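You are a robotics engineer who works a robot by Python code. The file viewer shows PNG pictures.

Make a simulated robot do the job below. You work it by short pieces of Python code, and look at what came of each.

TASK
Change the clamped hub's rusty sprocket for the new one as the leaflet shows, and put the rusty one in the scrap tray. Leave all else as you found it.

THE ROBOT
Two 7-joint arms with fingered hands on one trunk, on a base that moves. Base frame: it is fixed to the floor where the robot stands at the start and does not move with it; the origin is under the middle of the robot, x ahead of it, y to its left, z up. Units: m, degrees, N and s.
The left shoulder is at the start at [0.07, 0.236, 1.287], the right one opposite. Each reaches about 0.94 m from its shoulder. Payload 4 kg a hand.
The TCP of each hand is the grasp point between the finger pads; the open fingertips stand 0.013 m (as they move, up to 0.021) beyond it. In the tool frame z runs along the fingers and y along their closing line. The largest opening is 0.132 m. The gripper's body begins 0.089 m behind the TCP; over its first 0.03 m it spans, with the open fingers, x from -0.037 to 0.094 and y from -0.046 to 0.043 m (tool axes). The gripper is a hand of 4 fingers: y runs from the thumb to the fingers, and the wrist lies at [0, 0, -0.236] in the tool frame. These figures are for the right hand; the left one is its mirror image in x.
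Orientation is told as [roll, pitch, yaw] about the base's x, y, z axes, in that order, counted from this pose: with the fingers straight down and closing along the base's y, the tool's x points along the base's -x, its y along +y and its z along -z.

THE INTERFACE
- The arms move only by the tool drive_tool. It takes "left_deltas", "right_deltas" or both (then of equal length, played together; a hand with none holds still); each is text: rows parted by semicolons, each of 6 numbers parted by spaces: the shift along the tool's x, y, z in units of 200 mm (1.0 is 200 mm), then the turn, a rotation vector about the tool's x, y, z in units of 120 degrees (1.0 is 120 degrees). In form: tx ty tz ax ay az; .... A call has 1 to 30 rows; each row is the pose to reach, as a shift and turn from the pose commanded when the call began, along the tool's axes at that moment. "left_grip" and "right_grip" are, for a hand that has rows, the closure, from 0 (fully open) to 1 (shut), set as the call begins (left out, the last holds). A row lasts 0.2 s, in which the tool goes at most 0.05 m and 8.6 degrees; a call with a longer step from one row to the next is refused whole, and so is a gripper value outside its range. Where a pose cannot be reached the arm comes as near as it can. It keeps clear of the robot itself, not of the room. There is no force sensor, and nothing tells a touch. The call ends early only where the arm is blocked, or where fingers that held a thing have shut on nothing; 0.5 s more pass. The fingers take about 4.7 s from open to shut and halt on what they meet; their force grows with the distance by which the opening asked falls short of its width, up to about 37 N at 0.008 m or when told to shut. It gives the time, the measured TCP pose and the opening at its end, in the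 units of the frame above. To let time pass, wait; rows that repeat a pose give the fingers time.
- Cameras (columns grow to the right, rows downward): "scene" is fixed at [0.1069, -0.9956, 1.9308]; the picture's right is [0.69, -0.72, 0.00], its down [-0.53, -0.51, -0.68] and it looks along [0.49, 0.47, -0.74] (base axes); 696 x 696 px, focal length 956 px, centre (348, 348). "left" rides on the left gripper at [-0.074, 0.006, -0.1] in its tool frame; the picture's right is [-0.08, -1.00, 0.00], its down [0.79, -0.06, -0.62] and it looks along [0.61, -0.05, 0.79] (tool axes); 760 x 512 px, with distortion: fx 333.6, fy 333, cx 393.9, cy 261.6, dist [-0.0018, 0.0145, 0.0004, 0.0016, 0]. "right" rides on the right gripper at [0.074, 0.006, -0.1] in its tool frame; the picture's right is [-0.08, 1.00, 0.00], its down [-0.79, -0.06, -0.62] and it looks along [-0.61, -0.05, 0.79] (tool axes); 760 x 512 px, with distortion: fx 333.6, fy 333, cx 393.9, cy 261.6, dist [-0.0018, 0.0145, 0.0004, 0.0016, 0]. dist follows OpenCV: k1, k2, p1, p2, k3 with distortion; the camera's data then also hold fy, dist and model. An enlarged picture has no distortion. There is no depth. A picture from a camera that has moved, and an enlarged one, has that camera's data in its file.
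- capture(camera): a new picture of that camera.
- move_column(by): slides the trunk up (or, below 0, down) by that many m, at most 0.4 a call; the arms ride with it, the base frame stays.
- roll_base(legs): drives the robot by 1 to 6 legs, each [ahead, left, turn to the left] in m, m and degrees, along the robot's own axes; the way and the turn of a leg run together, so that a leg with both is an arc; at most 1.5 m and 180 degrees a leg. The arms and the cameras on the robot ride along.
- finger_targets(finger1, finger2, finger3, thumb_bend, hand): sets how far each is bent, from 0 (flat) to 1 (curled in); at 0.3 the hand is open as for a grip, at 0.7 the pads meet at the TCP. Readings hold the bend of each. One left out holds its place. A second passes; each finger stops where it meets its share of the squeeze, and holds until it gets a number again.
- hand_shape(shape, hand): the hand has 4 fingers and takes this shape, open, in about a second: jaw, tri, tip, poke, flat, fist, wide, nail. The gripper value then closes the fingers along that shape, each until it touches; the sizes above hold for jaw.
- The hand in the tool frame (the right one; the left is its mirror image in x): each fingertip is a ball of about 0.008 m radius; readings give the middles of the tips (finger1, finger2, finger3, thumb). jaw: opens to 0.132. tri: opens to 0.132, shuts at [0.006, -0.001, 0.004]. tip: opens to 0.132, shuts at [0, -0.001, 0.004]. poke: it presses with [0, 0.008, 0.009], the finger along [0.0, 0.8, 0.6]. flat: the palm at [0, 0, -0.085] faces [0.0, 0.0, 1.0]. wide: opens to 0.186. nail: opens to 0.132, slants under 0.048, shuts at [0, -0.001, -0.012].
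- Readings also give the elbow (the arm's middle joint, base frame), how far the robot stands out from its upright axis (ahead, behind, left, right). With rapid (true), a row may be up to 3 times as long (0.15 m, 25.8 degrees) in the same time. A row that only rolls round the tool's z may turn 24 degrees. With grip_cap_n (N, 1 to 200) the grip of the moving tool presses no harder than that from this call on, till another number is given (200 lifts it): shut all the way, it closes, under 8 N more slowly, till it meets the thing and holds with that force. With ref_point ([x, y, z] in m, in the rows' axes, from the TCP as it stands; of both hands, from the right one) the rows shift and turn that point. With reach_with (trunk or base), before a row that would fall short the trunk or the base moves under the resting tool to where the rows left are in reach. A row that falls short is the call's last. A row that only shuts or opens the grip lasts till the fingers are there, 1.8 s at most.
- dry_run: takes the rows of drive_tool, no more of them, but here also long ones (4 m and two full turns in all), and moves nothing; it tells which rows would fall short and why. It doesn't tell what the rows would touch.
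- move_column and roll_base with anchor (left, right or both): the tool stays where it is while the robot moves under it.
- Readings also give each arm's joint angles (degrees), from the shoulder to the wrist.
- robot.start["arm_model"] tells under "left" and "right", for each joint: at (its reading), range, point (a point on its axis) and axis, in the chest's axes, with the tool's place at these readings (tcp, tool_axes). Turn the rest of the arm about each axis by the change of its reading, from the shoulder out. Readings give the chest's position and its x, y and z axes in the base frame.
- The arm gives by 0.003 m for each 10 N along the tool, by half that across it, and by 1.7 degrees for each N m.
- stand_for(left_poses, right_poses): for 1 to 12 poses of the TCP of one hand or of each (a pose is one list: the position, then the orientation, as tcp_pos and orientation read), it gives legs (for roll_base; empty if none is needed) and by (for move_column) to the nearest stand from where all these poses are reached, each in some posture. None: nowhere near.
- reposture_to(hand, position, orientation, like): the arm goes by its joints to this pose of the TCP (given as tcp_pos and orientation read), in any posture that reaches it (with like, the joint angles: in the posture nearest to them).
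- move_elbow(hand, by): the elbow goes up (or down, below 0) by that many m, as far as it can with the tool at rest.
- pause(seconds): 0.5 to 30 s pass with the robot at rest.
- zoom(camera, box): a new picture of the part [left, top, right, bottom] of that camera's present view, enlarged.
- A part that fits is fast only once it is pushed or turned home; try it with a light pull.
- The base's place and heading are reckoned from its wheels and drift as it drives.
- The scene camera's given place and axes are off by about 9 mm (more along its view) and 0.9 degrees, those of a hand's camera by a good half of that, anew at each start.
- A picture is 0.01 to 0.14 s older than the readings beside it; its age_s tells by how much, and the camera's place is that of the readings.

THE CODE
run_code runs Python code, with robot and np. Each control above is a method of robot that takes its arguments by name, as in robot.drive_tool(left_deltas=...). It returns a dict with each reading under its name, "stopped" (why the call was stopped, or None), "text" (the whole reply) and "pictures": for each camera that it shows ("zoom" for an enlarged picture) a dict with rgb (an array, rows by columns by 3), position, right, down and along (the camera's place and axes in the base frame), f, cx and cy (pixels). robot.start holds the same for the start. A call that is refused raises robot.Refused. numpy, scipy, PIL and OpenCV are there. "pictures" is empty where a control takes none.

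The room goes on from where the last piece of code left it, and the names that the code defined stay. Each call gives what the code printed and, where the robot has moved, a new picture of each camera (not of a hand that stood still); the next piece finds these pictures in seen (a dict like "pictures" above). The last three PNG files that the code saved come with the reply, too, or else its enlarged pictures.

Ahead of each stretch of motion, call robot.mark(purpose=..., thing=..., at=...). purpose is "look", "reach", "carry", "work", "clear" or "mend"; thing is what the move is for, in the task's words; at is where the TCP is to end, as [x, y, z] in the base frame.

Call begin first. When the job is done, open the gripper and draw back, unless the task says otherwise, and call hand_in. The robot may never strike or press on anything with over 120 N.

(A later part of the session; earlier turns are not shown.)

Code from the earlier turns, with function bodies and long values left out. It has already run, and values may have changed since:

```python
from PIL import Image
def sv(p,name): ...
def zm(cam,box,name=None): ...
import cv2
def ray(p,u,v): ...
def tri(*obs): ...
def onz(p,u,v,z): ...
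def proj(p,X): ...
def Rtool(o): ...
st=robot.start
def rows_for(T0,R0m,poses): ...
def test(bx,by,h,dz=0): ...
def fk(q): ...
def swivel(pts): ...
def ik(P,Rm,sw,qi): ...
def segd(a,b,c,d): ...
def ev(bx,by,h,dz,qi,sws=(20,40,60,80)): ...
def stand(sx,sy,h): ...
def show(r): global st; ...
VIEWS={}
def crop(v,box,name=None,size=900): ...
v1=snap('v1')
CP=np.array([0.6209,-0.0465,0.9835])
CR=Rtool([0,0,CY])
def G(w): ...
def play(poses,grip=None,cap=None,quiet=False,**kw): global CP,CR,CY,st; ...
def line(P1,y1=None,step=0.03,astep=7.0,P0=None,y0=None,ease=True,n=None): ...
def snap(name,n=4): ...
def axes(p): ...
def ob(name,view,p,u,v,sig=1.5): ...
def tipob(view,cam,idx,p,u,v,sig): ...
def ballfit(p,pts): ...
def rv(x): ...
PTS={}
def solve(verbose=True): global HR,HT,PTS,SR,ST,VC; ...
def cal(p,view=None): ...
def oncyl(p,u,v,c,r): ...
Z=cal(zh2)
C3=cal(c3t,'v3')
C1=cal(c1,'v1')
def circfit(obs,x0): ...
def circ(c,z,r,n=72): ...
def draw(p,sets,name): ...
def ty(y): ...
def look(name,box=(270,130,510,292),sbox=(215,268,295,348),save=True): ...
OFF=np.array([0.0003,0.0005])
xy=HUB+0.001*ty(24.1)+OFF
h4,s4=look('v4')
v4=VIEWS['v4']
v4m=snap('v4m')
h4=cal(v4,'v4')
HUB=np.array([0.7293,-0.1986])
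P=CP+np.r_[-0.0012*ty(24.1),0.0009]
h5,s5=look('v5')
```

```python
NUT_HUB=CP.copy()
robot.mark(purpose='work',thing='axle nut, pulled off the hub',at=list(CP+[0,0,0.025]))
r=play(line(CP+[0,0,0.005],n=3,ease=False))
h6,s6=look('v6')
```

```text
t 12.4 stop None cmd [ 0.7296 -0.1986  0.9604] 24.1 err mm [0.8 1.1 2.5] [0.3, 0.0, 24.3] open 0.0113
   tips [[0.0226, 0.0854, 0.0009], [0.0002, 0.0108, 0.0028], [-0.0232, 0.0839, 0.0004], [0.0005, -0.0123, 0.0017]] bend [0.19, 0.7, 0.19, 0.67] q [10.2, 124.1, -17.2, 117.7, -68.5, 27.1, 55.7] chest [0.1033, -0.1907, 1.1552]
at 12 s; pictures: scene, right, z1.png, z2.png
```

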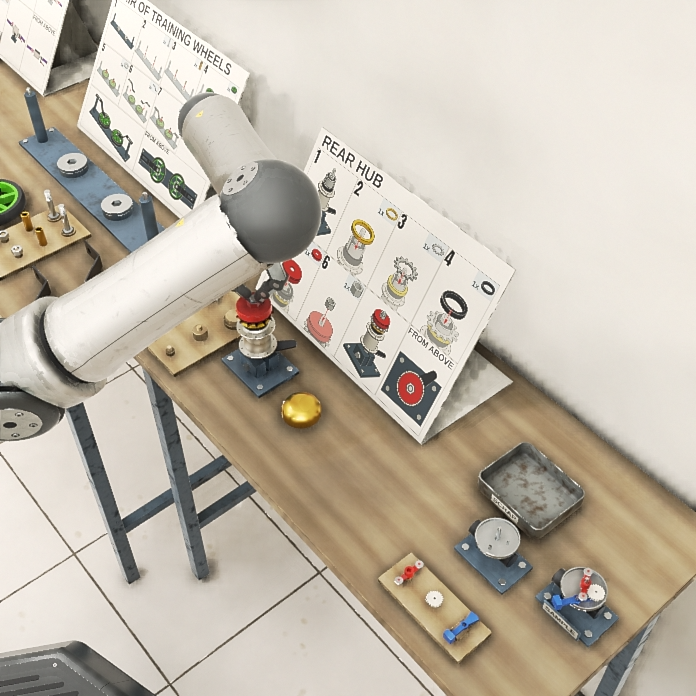

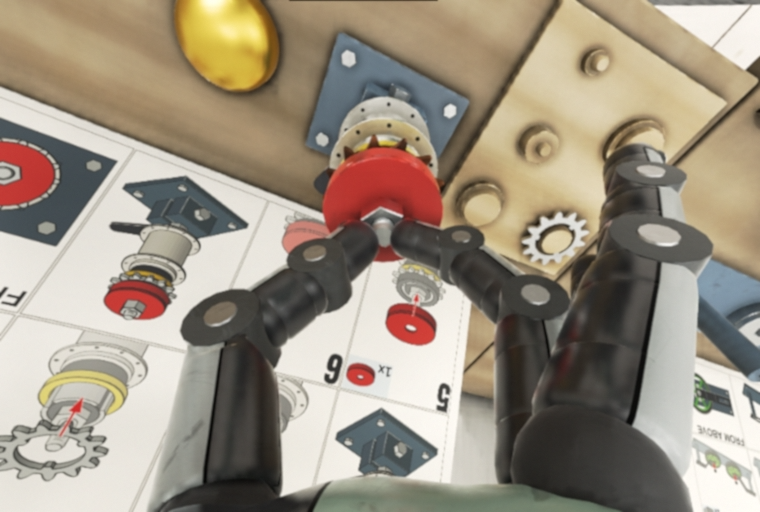

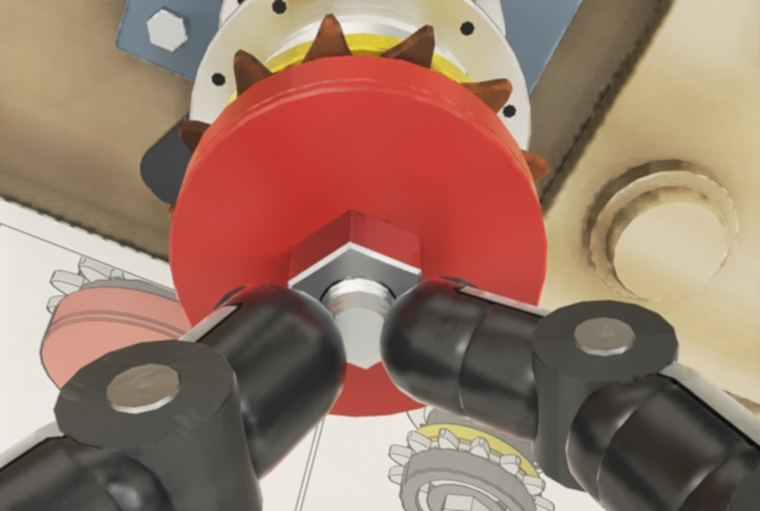

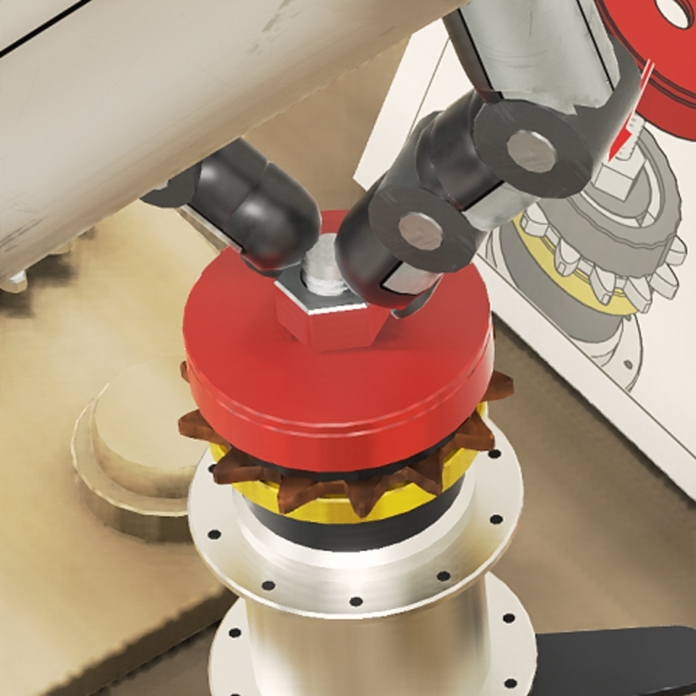

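```python
c=crop(v1,[1000,1100,2000,2048],None,1200);Image.fromarray(c['rgb']).rotate(205,expand=True).save('z1.png')
c=crop(v1,[220,220,700,540],None,900);Image.fromarray(c['rgb']).rotate(-120,expand=True).save('z2.png')
z=zm('right',[345,190,425,245],'z3.png')
```

```text
at 12 s; pictures: z1.png, z2.png, z3.png
```

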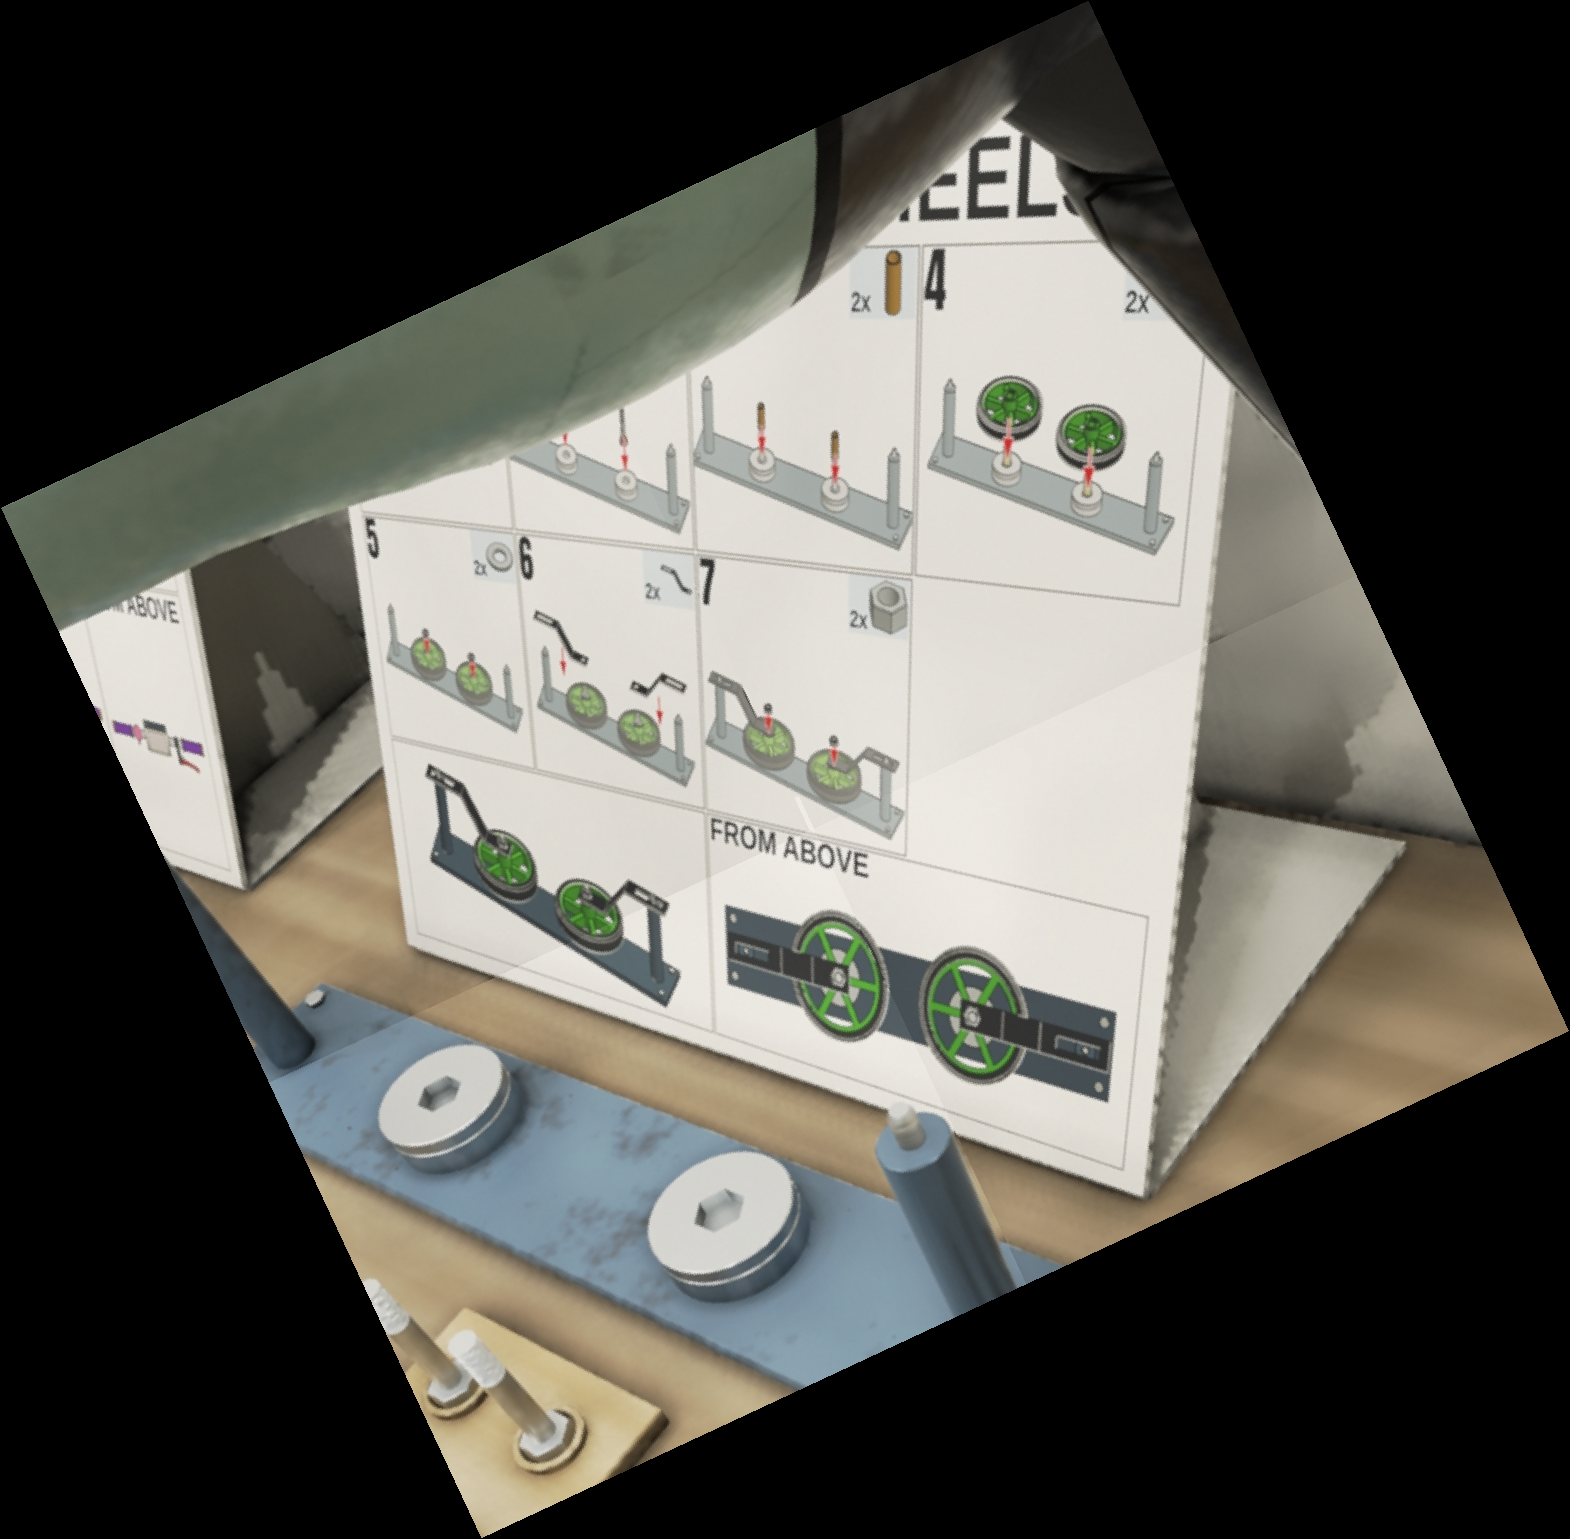

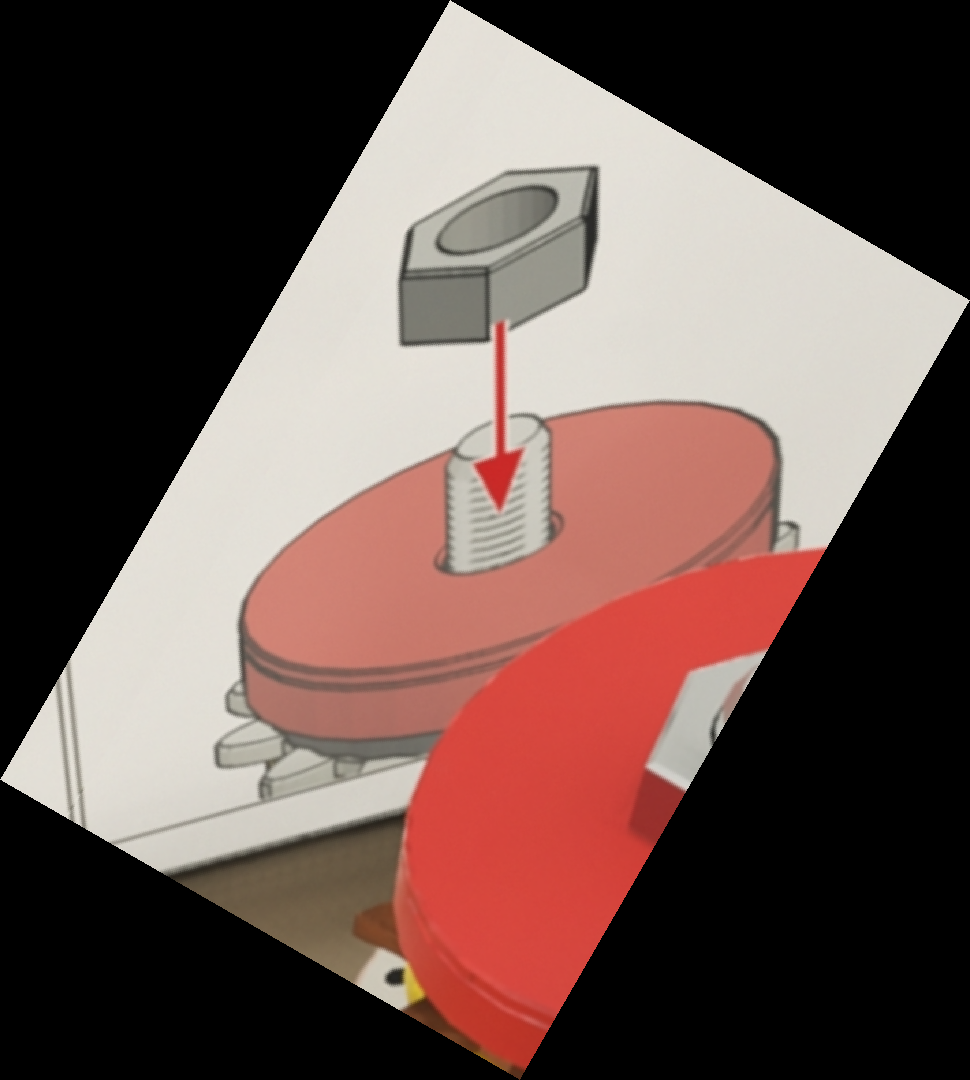

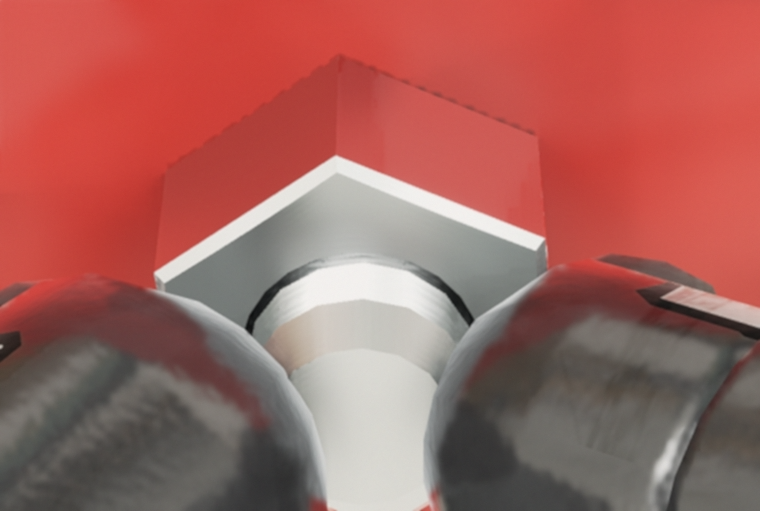

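```python
HUBc=HUB+[0.0003,-0.0004]
PIN=np.array([0.0,-0.001])
def tx(y): return -np.array([np.cos(np.radians(y)),np.sin(np.radians(y))])
def at(c,z,y,pin=None):
    pin=PIN if pin is None else pin
    return (np.r_[np.array(c)[:2]-pin[0]*tx(y)-pin[1]*ty(y),z],y)
robot.mark(purpose='reach',thing='axle nut on the hub',at=list(at(HUBc,0.955,24.1)[0]))
r=play([at(HUBc,z,24.1) for z in (0.9604,0.9604,0.959,0.957,0.955)],grip=G(0.023))
h,s=look('v7')
```

```text
t 14.7 stop None cmd [ 0.7292 -0.1981  0.955 ] 24.1 err mm [0.  0.3 1.6] [0.1, -0.1, 24.2] open 0.0237
   tips [[0.0226, 0.0994, -0.0101], [0.0006, 0.0191, 0.0052], [-0.0227, 0.0991, -0.0086], [0.0002, -0.0216, 0.0032]] bend [0.04, 0.63, 0.04, 0.63] q [9.7, 123.5, -17.4, 117.9, -68.2, 26.2, 56.0] chest [0.103, -0.1905, 1.1553]
at 15 s; pictures: scene, right, z1.png, z2.png
```

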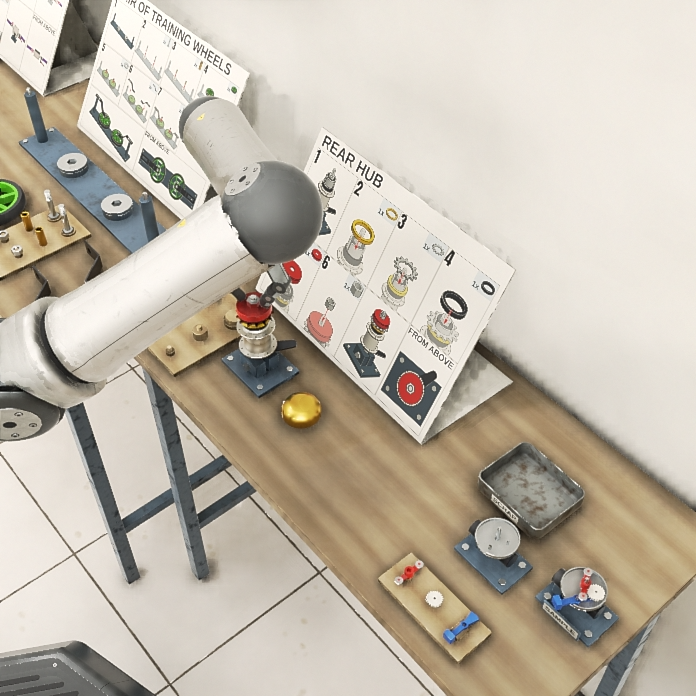

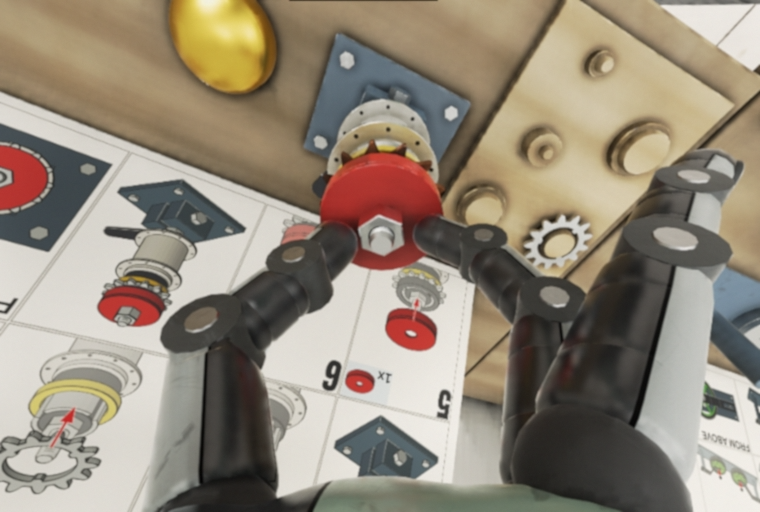

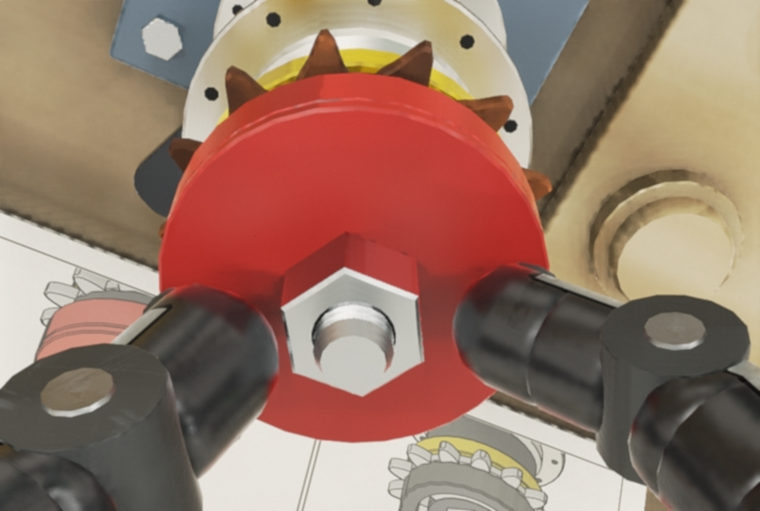

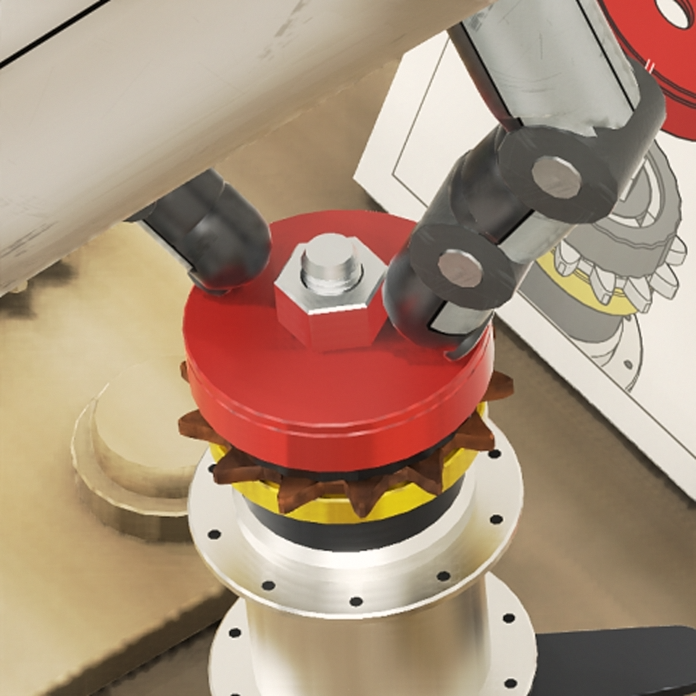

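```python
HUBc=HUB+[0.0004,-0.0009]
robot.mark(purpose='work',thing='axle nut, unscrewed',at=list(at(HUBc,0.955,69.1)[0]))
r=play([at(HUBc,0.9547,24.1)]*4+[at(HUBc,0.9547,24.1+a) for a in (4,10,17,24,31,38,45)],grip=1.0,cap=15)
h,s=look('v8')
```

```text
t 17.9 stop None cmd [ 0.7288 -0.1991  0.9547] 69.1 err mm [-1.2  1.   1.6] [0.2, -0.1, 69.2] open 0.0144
   tips [[0.023, 0.0784, 0.0043], [0.0002, 0.0126, 0.0047], [-0.0225, 0.0786, 0.0038], [0.0003, -0.0162, 0.0027]] bend [0.26, 0.67, 0.26, 0.65] q [7.7, 127.6, -19.4, 118.6, -62.3, 27.8, 12.4] chest [0.1028, -0.1903, 1.1557]
at 18 s; pictures: scene, right, z1.png, z2.png
```

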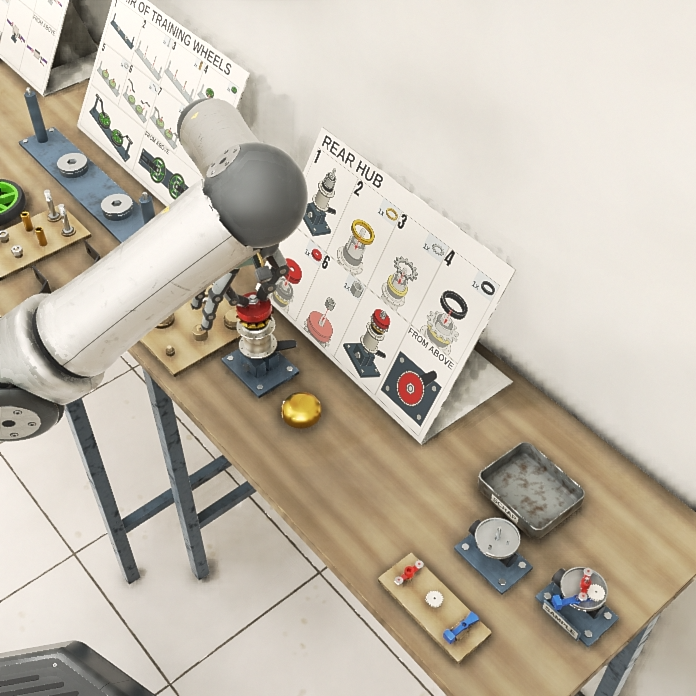

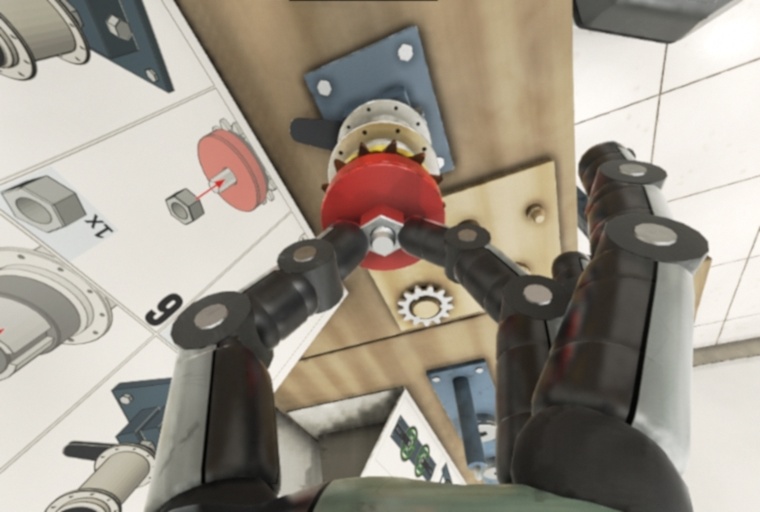

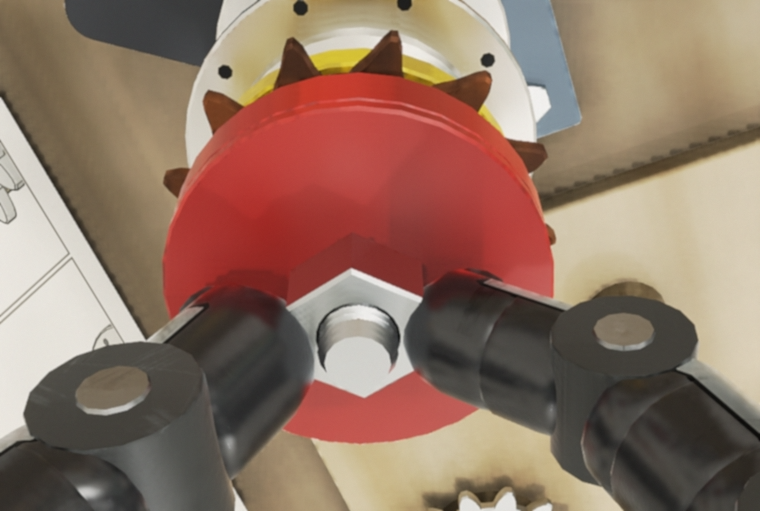

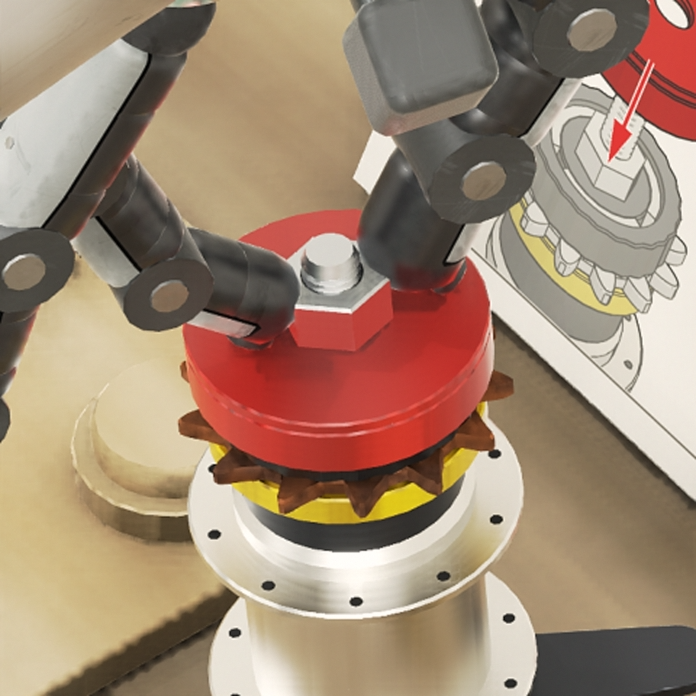

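```python
def side(ims,box,name,k=5):
    l,t,r_,b=box
    Image.fromarray(np.hstack([cv2.resize(i['rgb'][t:b,l:r_],None,fx=k,fy=k,interpolation=cv2.INTER_CUBIC) for i in ims])).save(name)
s8=s;h8=h
side([s5,s8],(270,220,400,360),'z1.png')
side([h5,h8],(280,225,440,405),'z2.png',4)
for q in (s4,s5,s8):
    g=q['rgb'][280:300,326:338].mean((1,2));print(g.round(0))
```

```text
[210. 215. 219. 222. 226. 226. 224. 217. 217. 221. 224. 230. 226. 213. 215. 194. 153. 142. 143. 141.]
[208. 213. 218. 222. 225. 226. 222. 216. 217. 221. 224. 230. 226. 214. 216. 193. 147. 136. 136. 135.]
[216. 216. 215. 217. 218. 221. 223. 218. 215. 217. 219. 228. 223. 199. 184. 164. 143. 138. 139. 139.]
at 18 s; pictures: z1.png, z2.png
```

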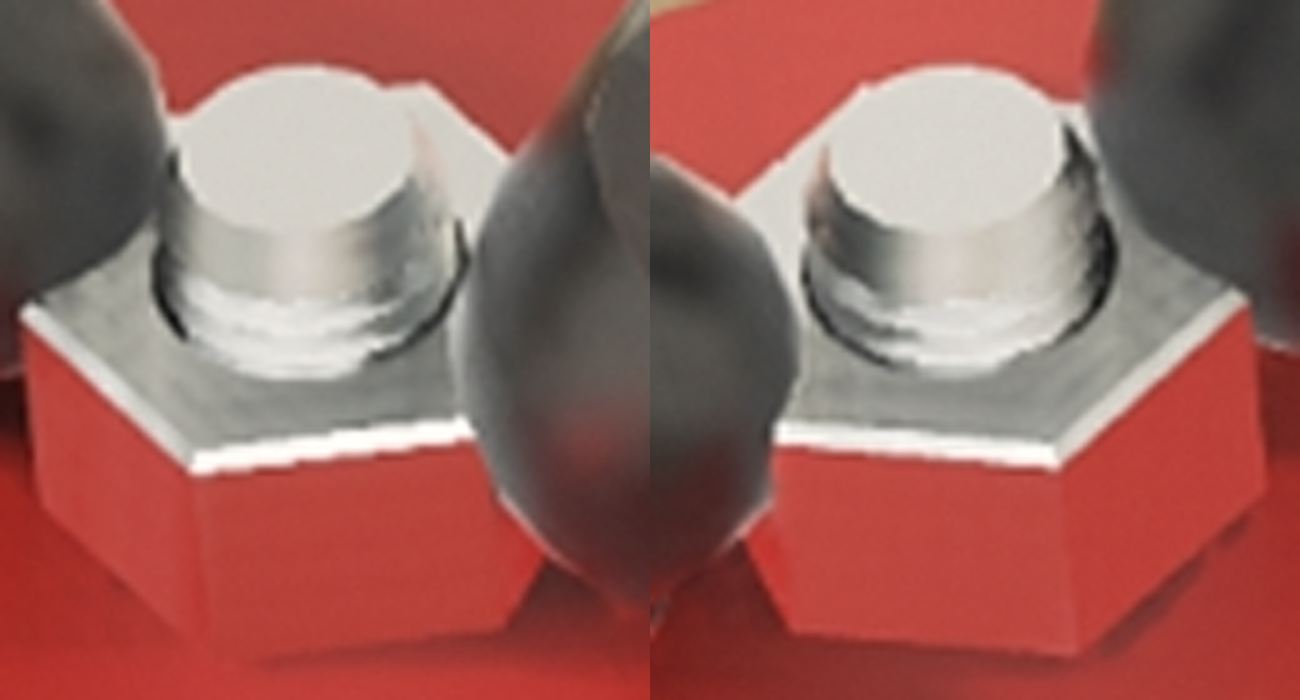

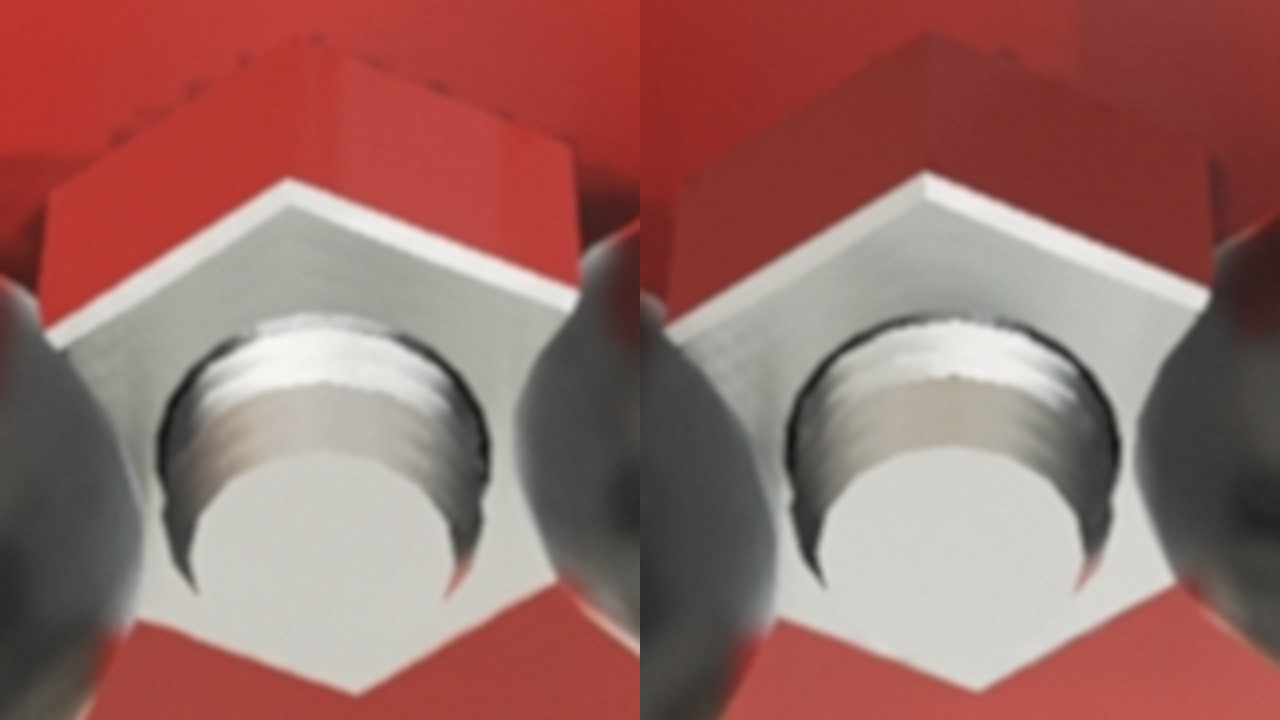

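```python
def spin(y0,y1,z0,z1,step=22,c=None):
    c=HUBc if c is None else c
    n=int(np.ceil(abs(y1-y0)/step))+1
    w=np.ones(n);w[0]=w[-1]=0.5;s=np.cumsum(w)/w.sum()
    return [at(c,z0+(z1-z0)*t,y0+(y1-y0)*t) for t in s]
try:
    r=play(spin(69.1,239.1,0.9547,0.9554))
    h9,s9=look('v9')
    side([s8,s9],(270,220,400,360),'z3.png')
except robot.Refused as e: print('refused',e)
```

```text
t 20.0 stop None cmd [ 0.7306 -0.2     0.9554] 239.1 err mm [-2.  -0.4  1.5] [-0.4, -0.4, -120.5] open 0.0144
   tips [[0.023, 0.0784, 0.0043], [0.0002, 0.0126, 0.0047], [-0.0225, 0.0786, 0.0038], [0.0003, -0.0162, 0.0027]] bend [0.26, 0.68, 0.26, 0.65] q [3.0, 136.0, -23.6, 118.9, -50.4, 31.6, -155.4] chest [0.1036, -0.1899, 1.1565]
at 20 s; pictures: scene, right, z1.png, z2.png, z3.png
```

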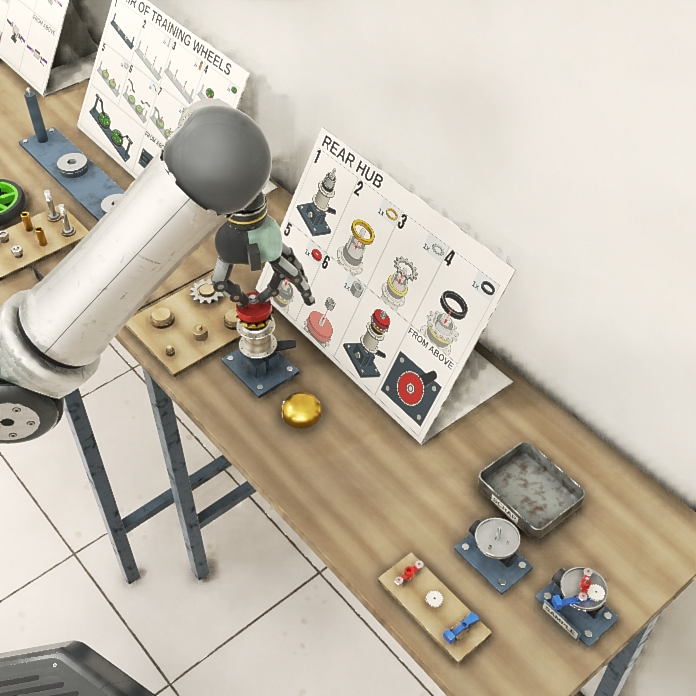

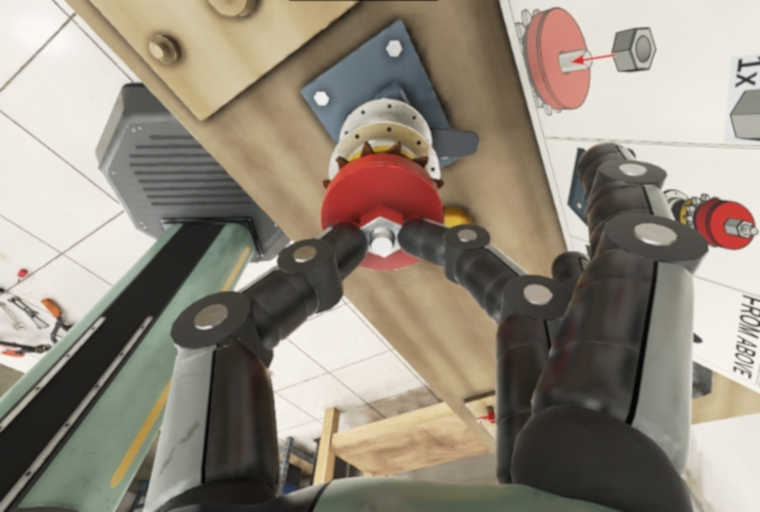

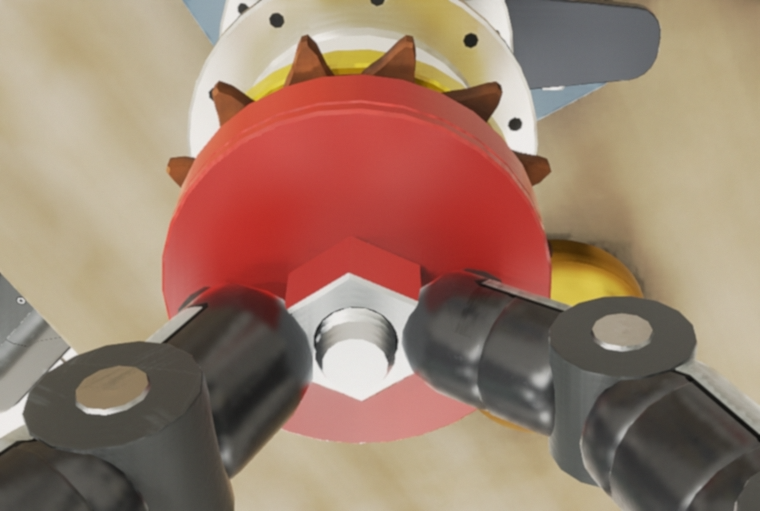

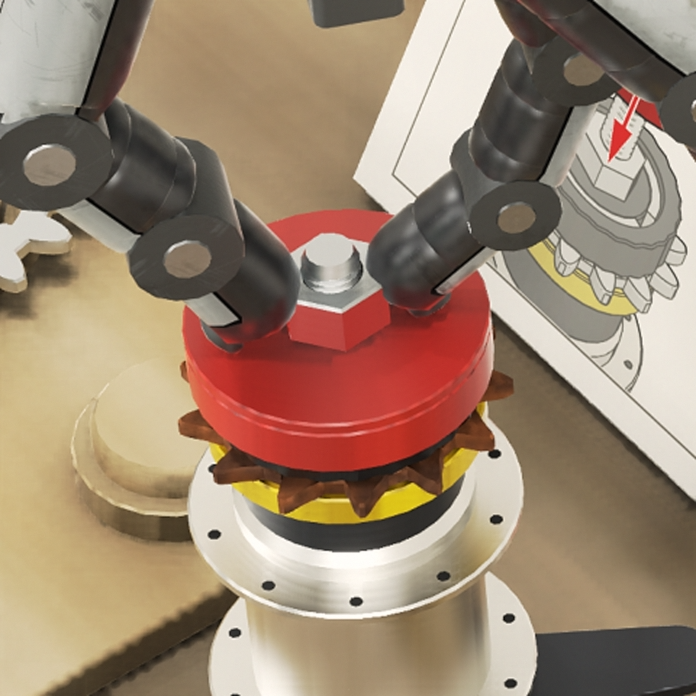

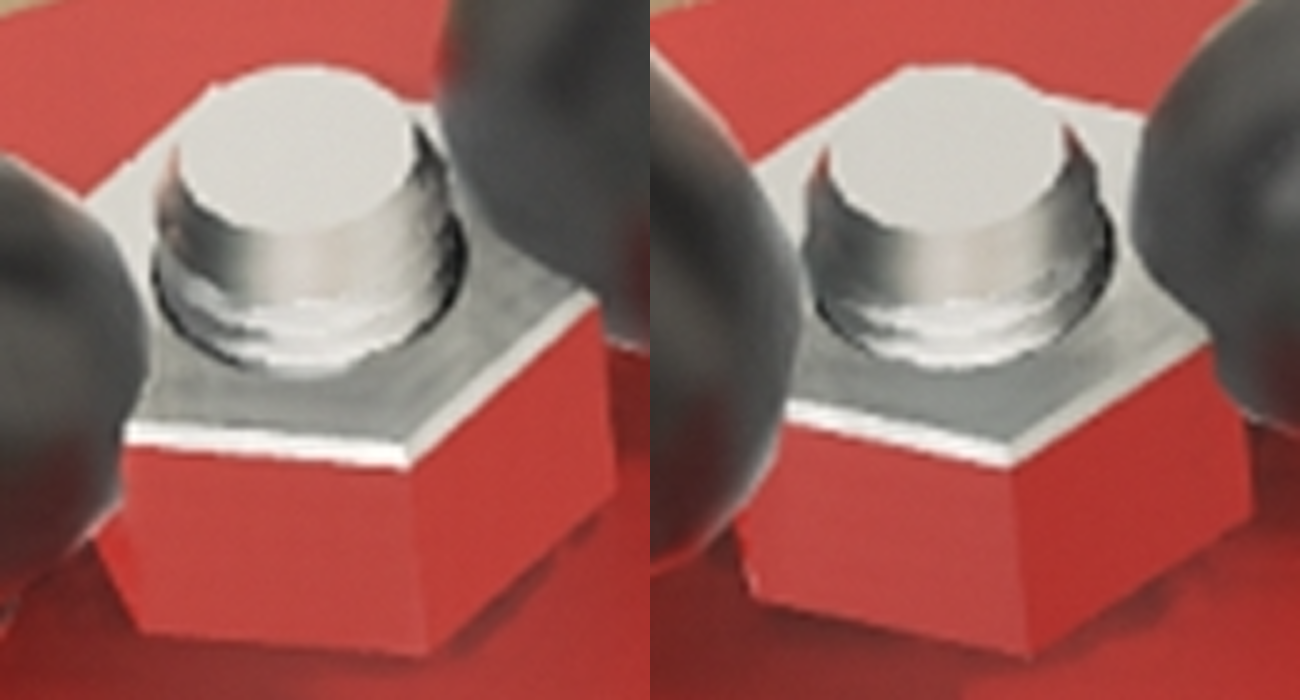

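```python
TURN=215
v9m=snap('v9m')
r=play([at(HUBc,0.9566,239.1)],quiet=True)
h10,s10=look('v10')
side([s9,s10],(270,220,400,360),'z3.png')
```

```text
t 20.4 stop None cmd [ 0.7306 -0.2     0.9566] 239.1 err mm [-2.1 -0.5  0.5] [-0.4, -0.3, -120.4] open 0.0144
at 20 s; pictures: scene, z1.png, z2.png, z3.png
```

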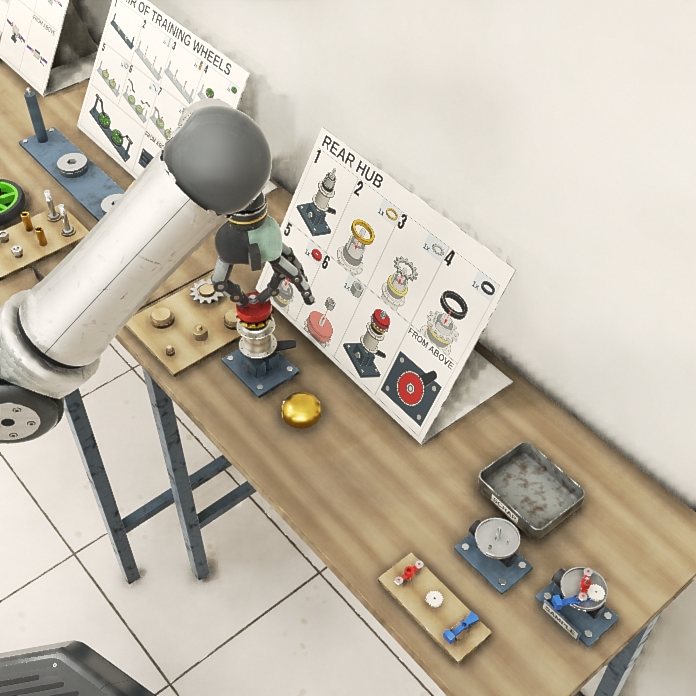

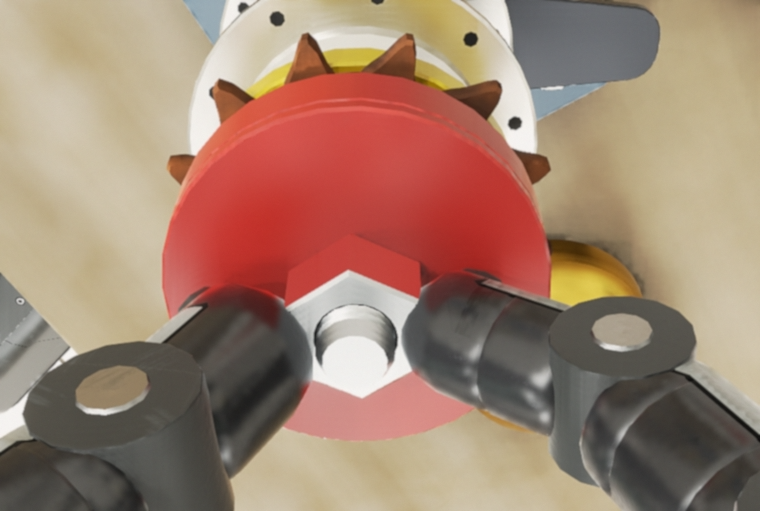

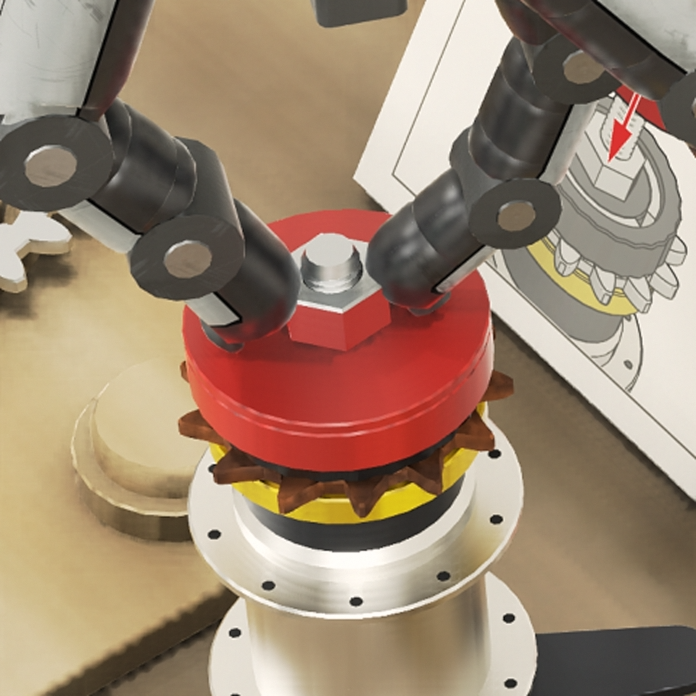

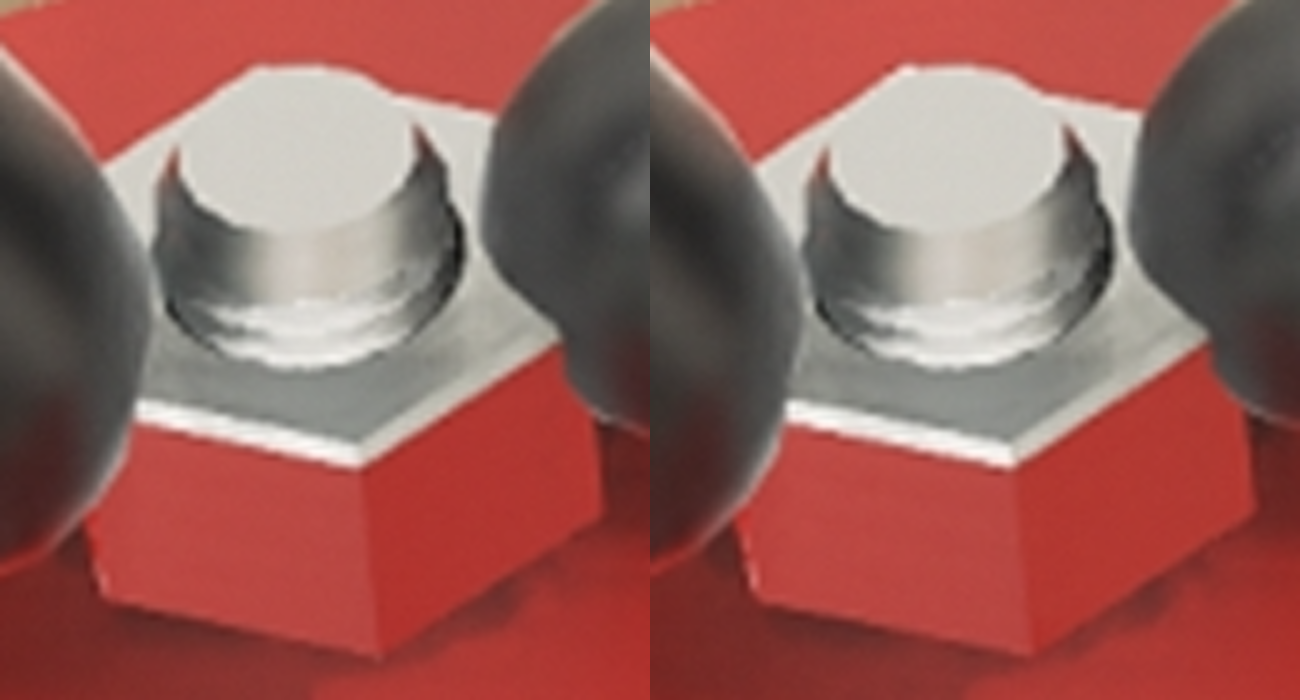

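```python
HUBc=np.array([0.7291,-0.1993])
YH,YL=239.1,-60.9
r=play([at(HUBc,0.9568,YH)]*3+spin(YH,YL,0.9572,0.9562,step=23),grip=G(0.026))
h11,s11=look('v11');v11m=snap('v11m')
```

```text
t 25.5 stop None cmd [ 0.73   -0.1988  0.9562] -60.9 err mm [-0.2  1.3  0.7] [-0.4, -0.1, -60.9] open 0.0252
   tips [[0.0226, 0.102, -0.0124], [-0.0001, 0.0215, 0.0055], [-0.0237, 0.1019, -0.0118], [-0.0002, -0.0235, 0.0045]] bend [0.02, 0.62, 0.02, 0.63] q [9.0, 123.7, -16.7, 117.5, -68.6, 26.6, 140.9] chest [0.1022, -0.1897, 1.1558]
at 26 s; pictures: scene, right, z1.png, z2.png
```

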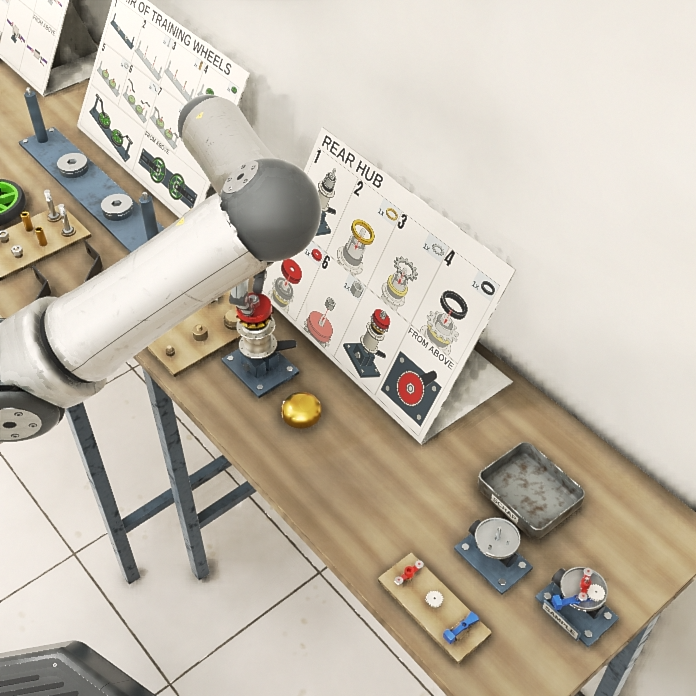

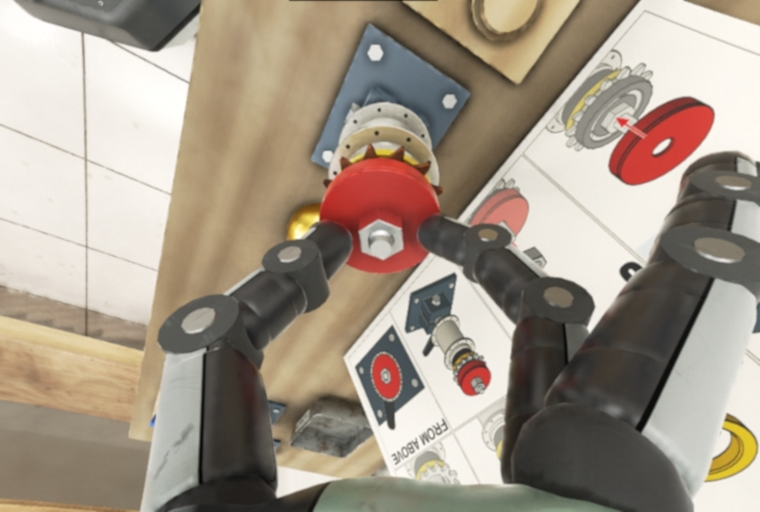

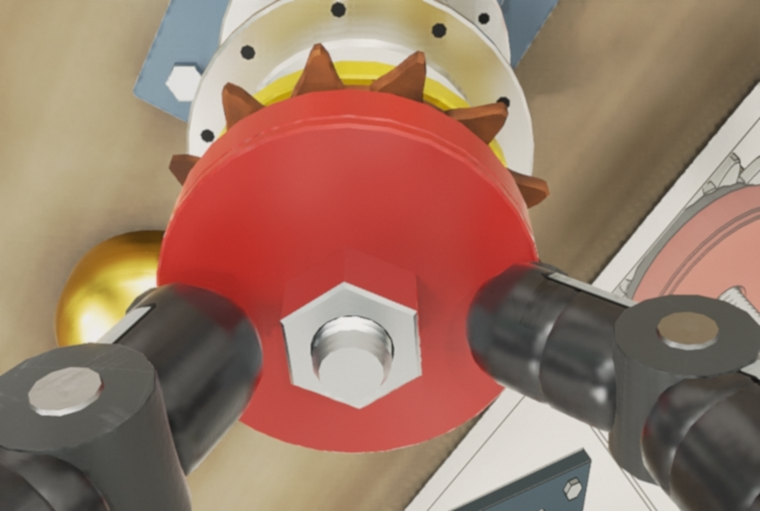

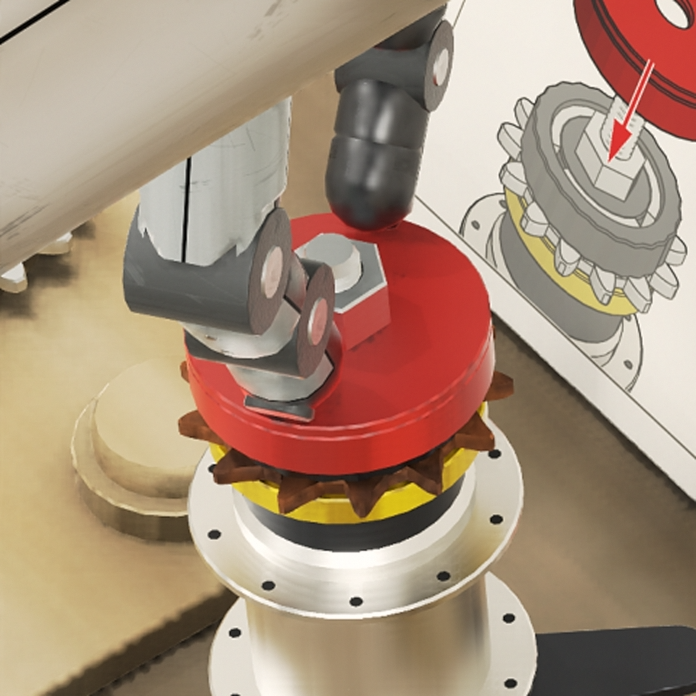

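```python
def hubc(y): return np.array([np.interp(y,[-61,24,69,239],[.7291,.7295,.7293,.7285]),np.interp(y,[-61,24,69,239],[-.2001,-.1995,-.1992,-.1996])])
def spin(y0,y1,z0,z1,step=23):
    n=int(np.ceil(abs(y1-y0)/step))+1
    w=np.ones(n);w[0]=w[-1]=0.5;s=np.cumsum(w)/w.sum()
    return [at(hubc(y0+(y1-y0)*t),z0+(z1-z0)*t,y0+(y1-y0)*t) for t in s]
def unscrew(z,extra=0.0014):
    global TURN
    rows=spin(YL,YH,z,z+0.00083)
    for k,f in ((-3,.3),(-2,.65),(-1,1)): rows[k][0][2]+=extra*f
    r=play([at(hubc(YL),z,YL)]*4+rows,grip=1.0,cap=15);TURN+=YH-YL
    return r
r=unscrew(0.9553)
h12,s12=look('v12')
side([s10,s12],(270,210,400,360),'z3.png')
```

```text
t 29.8 stop None cmd [ 0.7294 -0.2001  0.9575] 239.1 err mm [-0.6  0.4 -0.4] [-0.2, -0.3, -120.5] open 0.0135
   tips [[0.0231, 0.079, 0.0032], [0.0003, 0.0127, 0.0048], [-0.0228, 0.0763, 0.0044], [-0.0004, -0.0155, 0.0032]] bend [0.26, 0.67, 0.27, 0.66] q [3.4, 136.1, -23.6, 119.4, -50.4, 31.3, -155.0] chest [0.1035, -0.1916, 1.1575]
at 30 s; pictures: scene, right, z1.png, z2.png, z3.png
```

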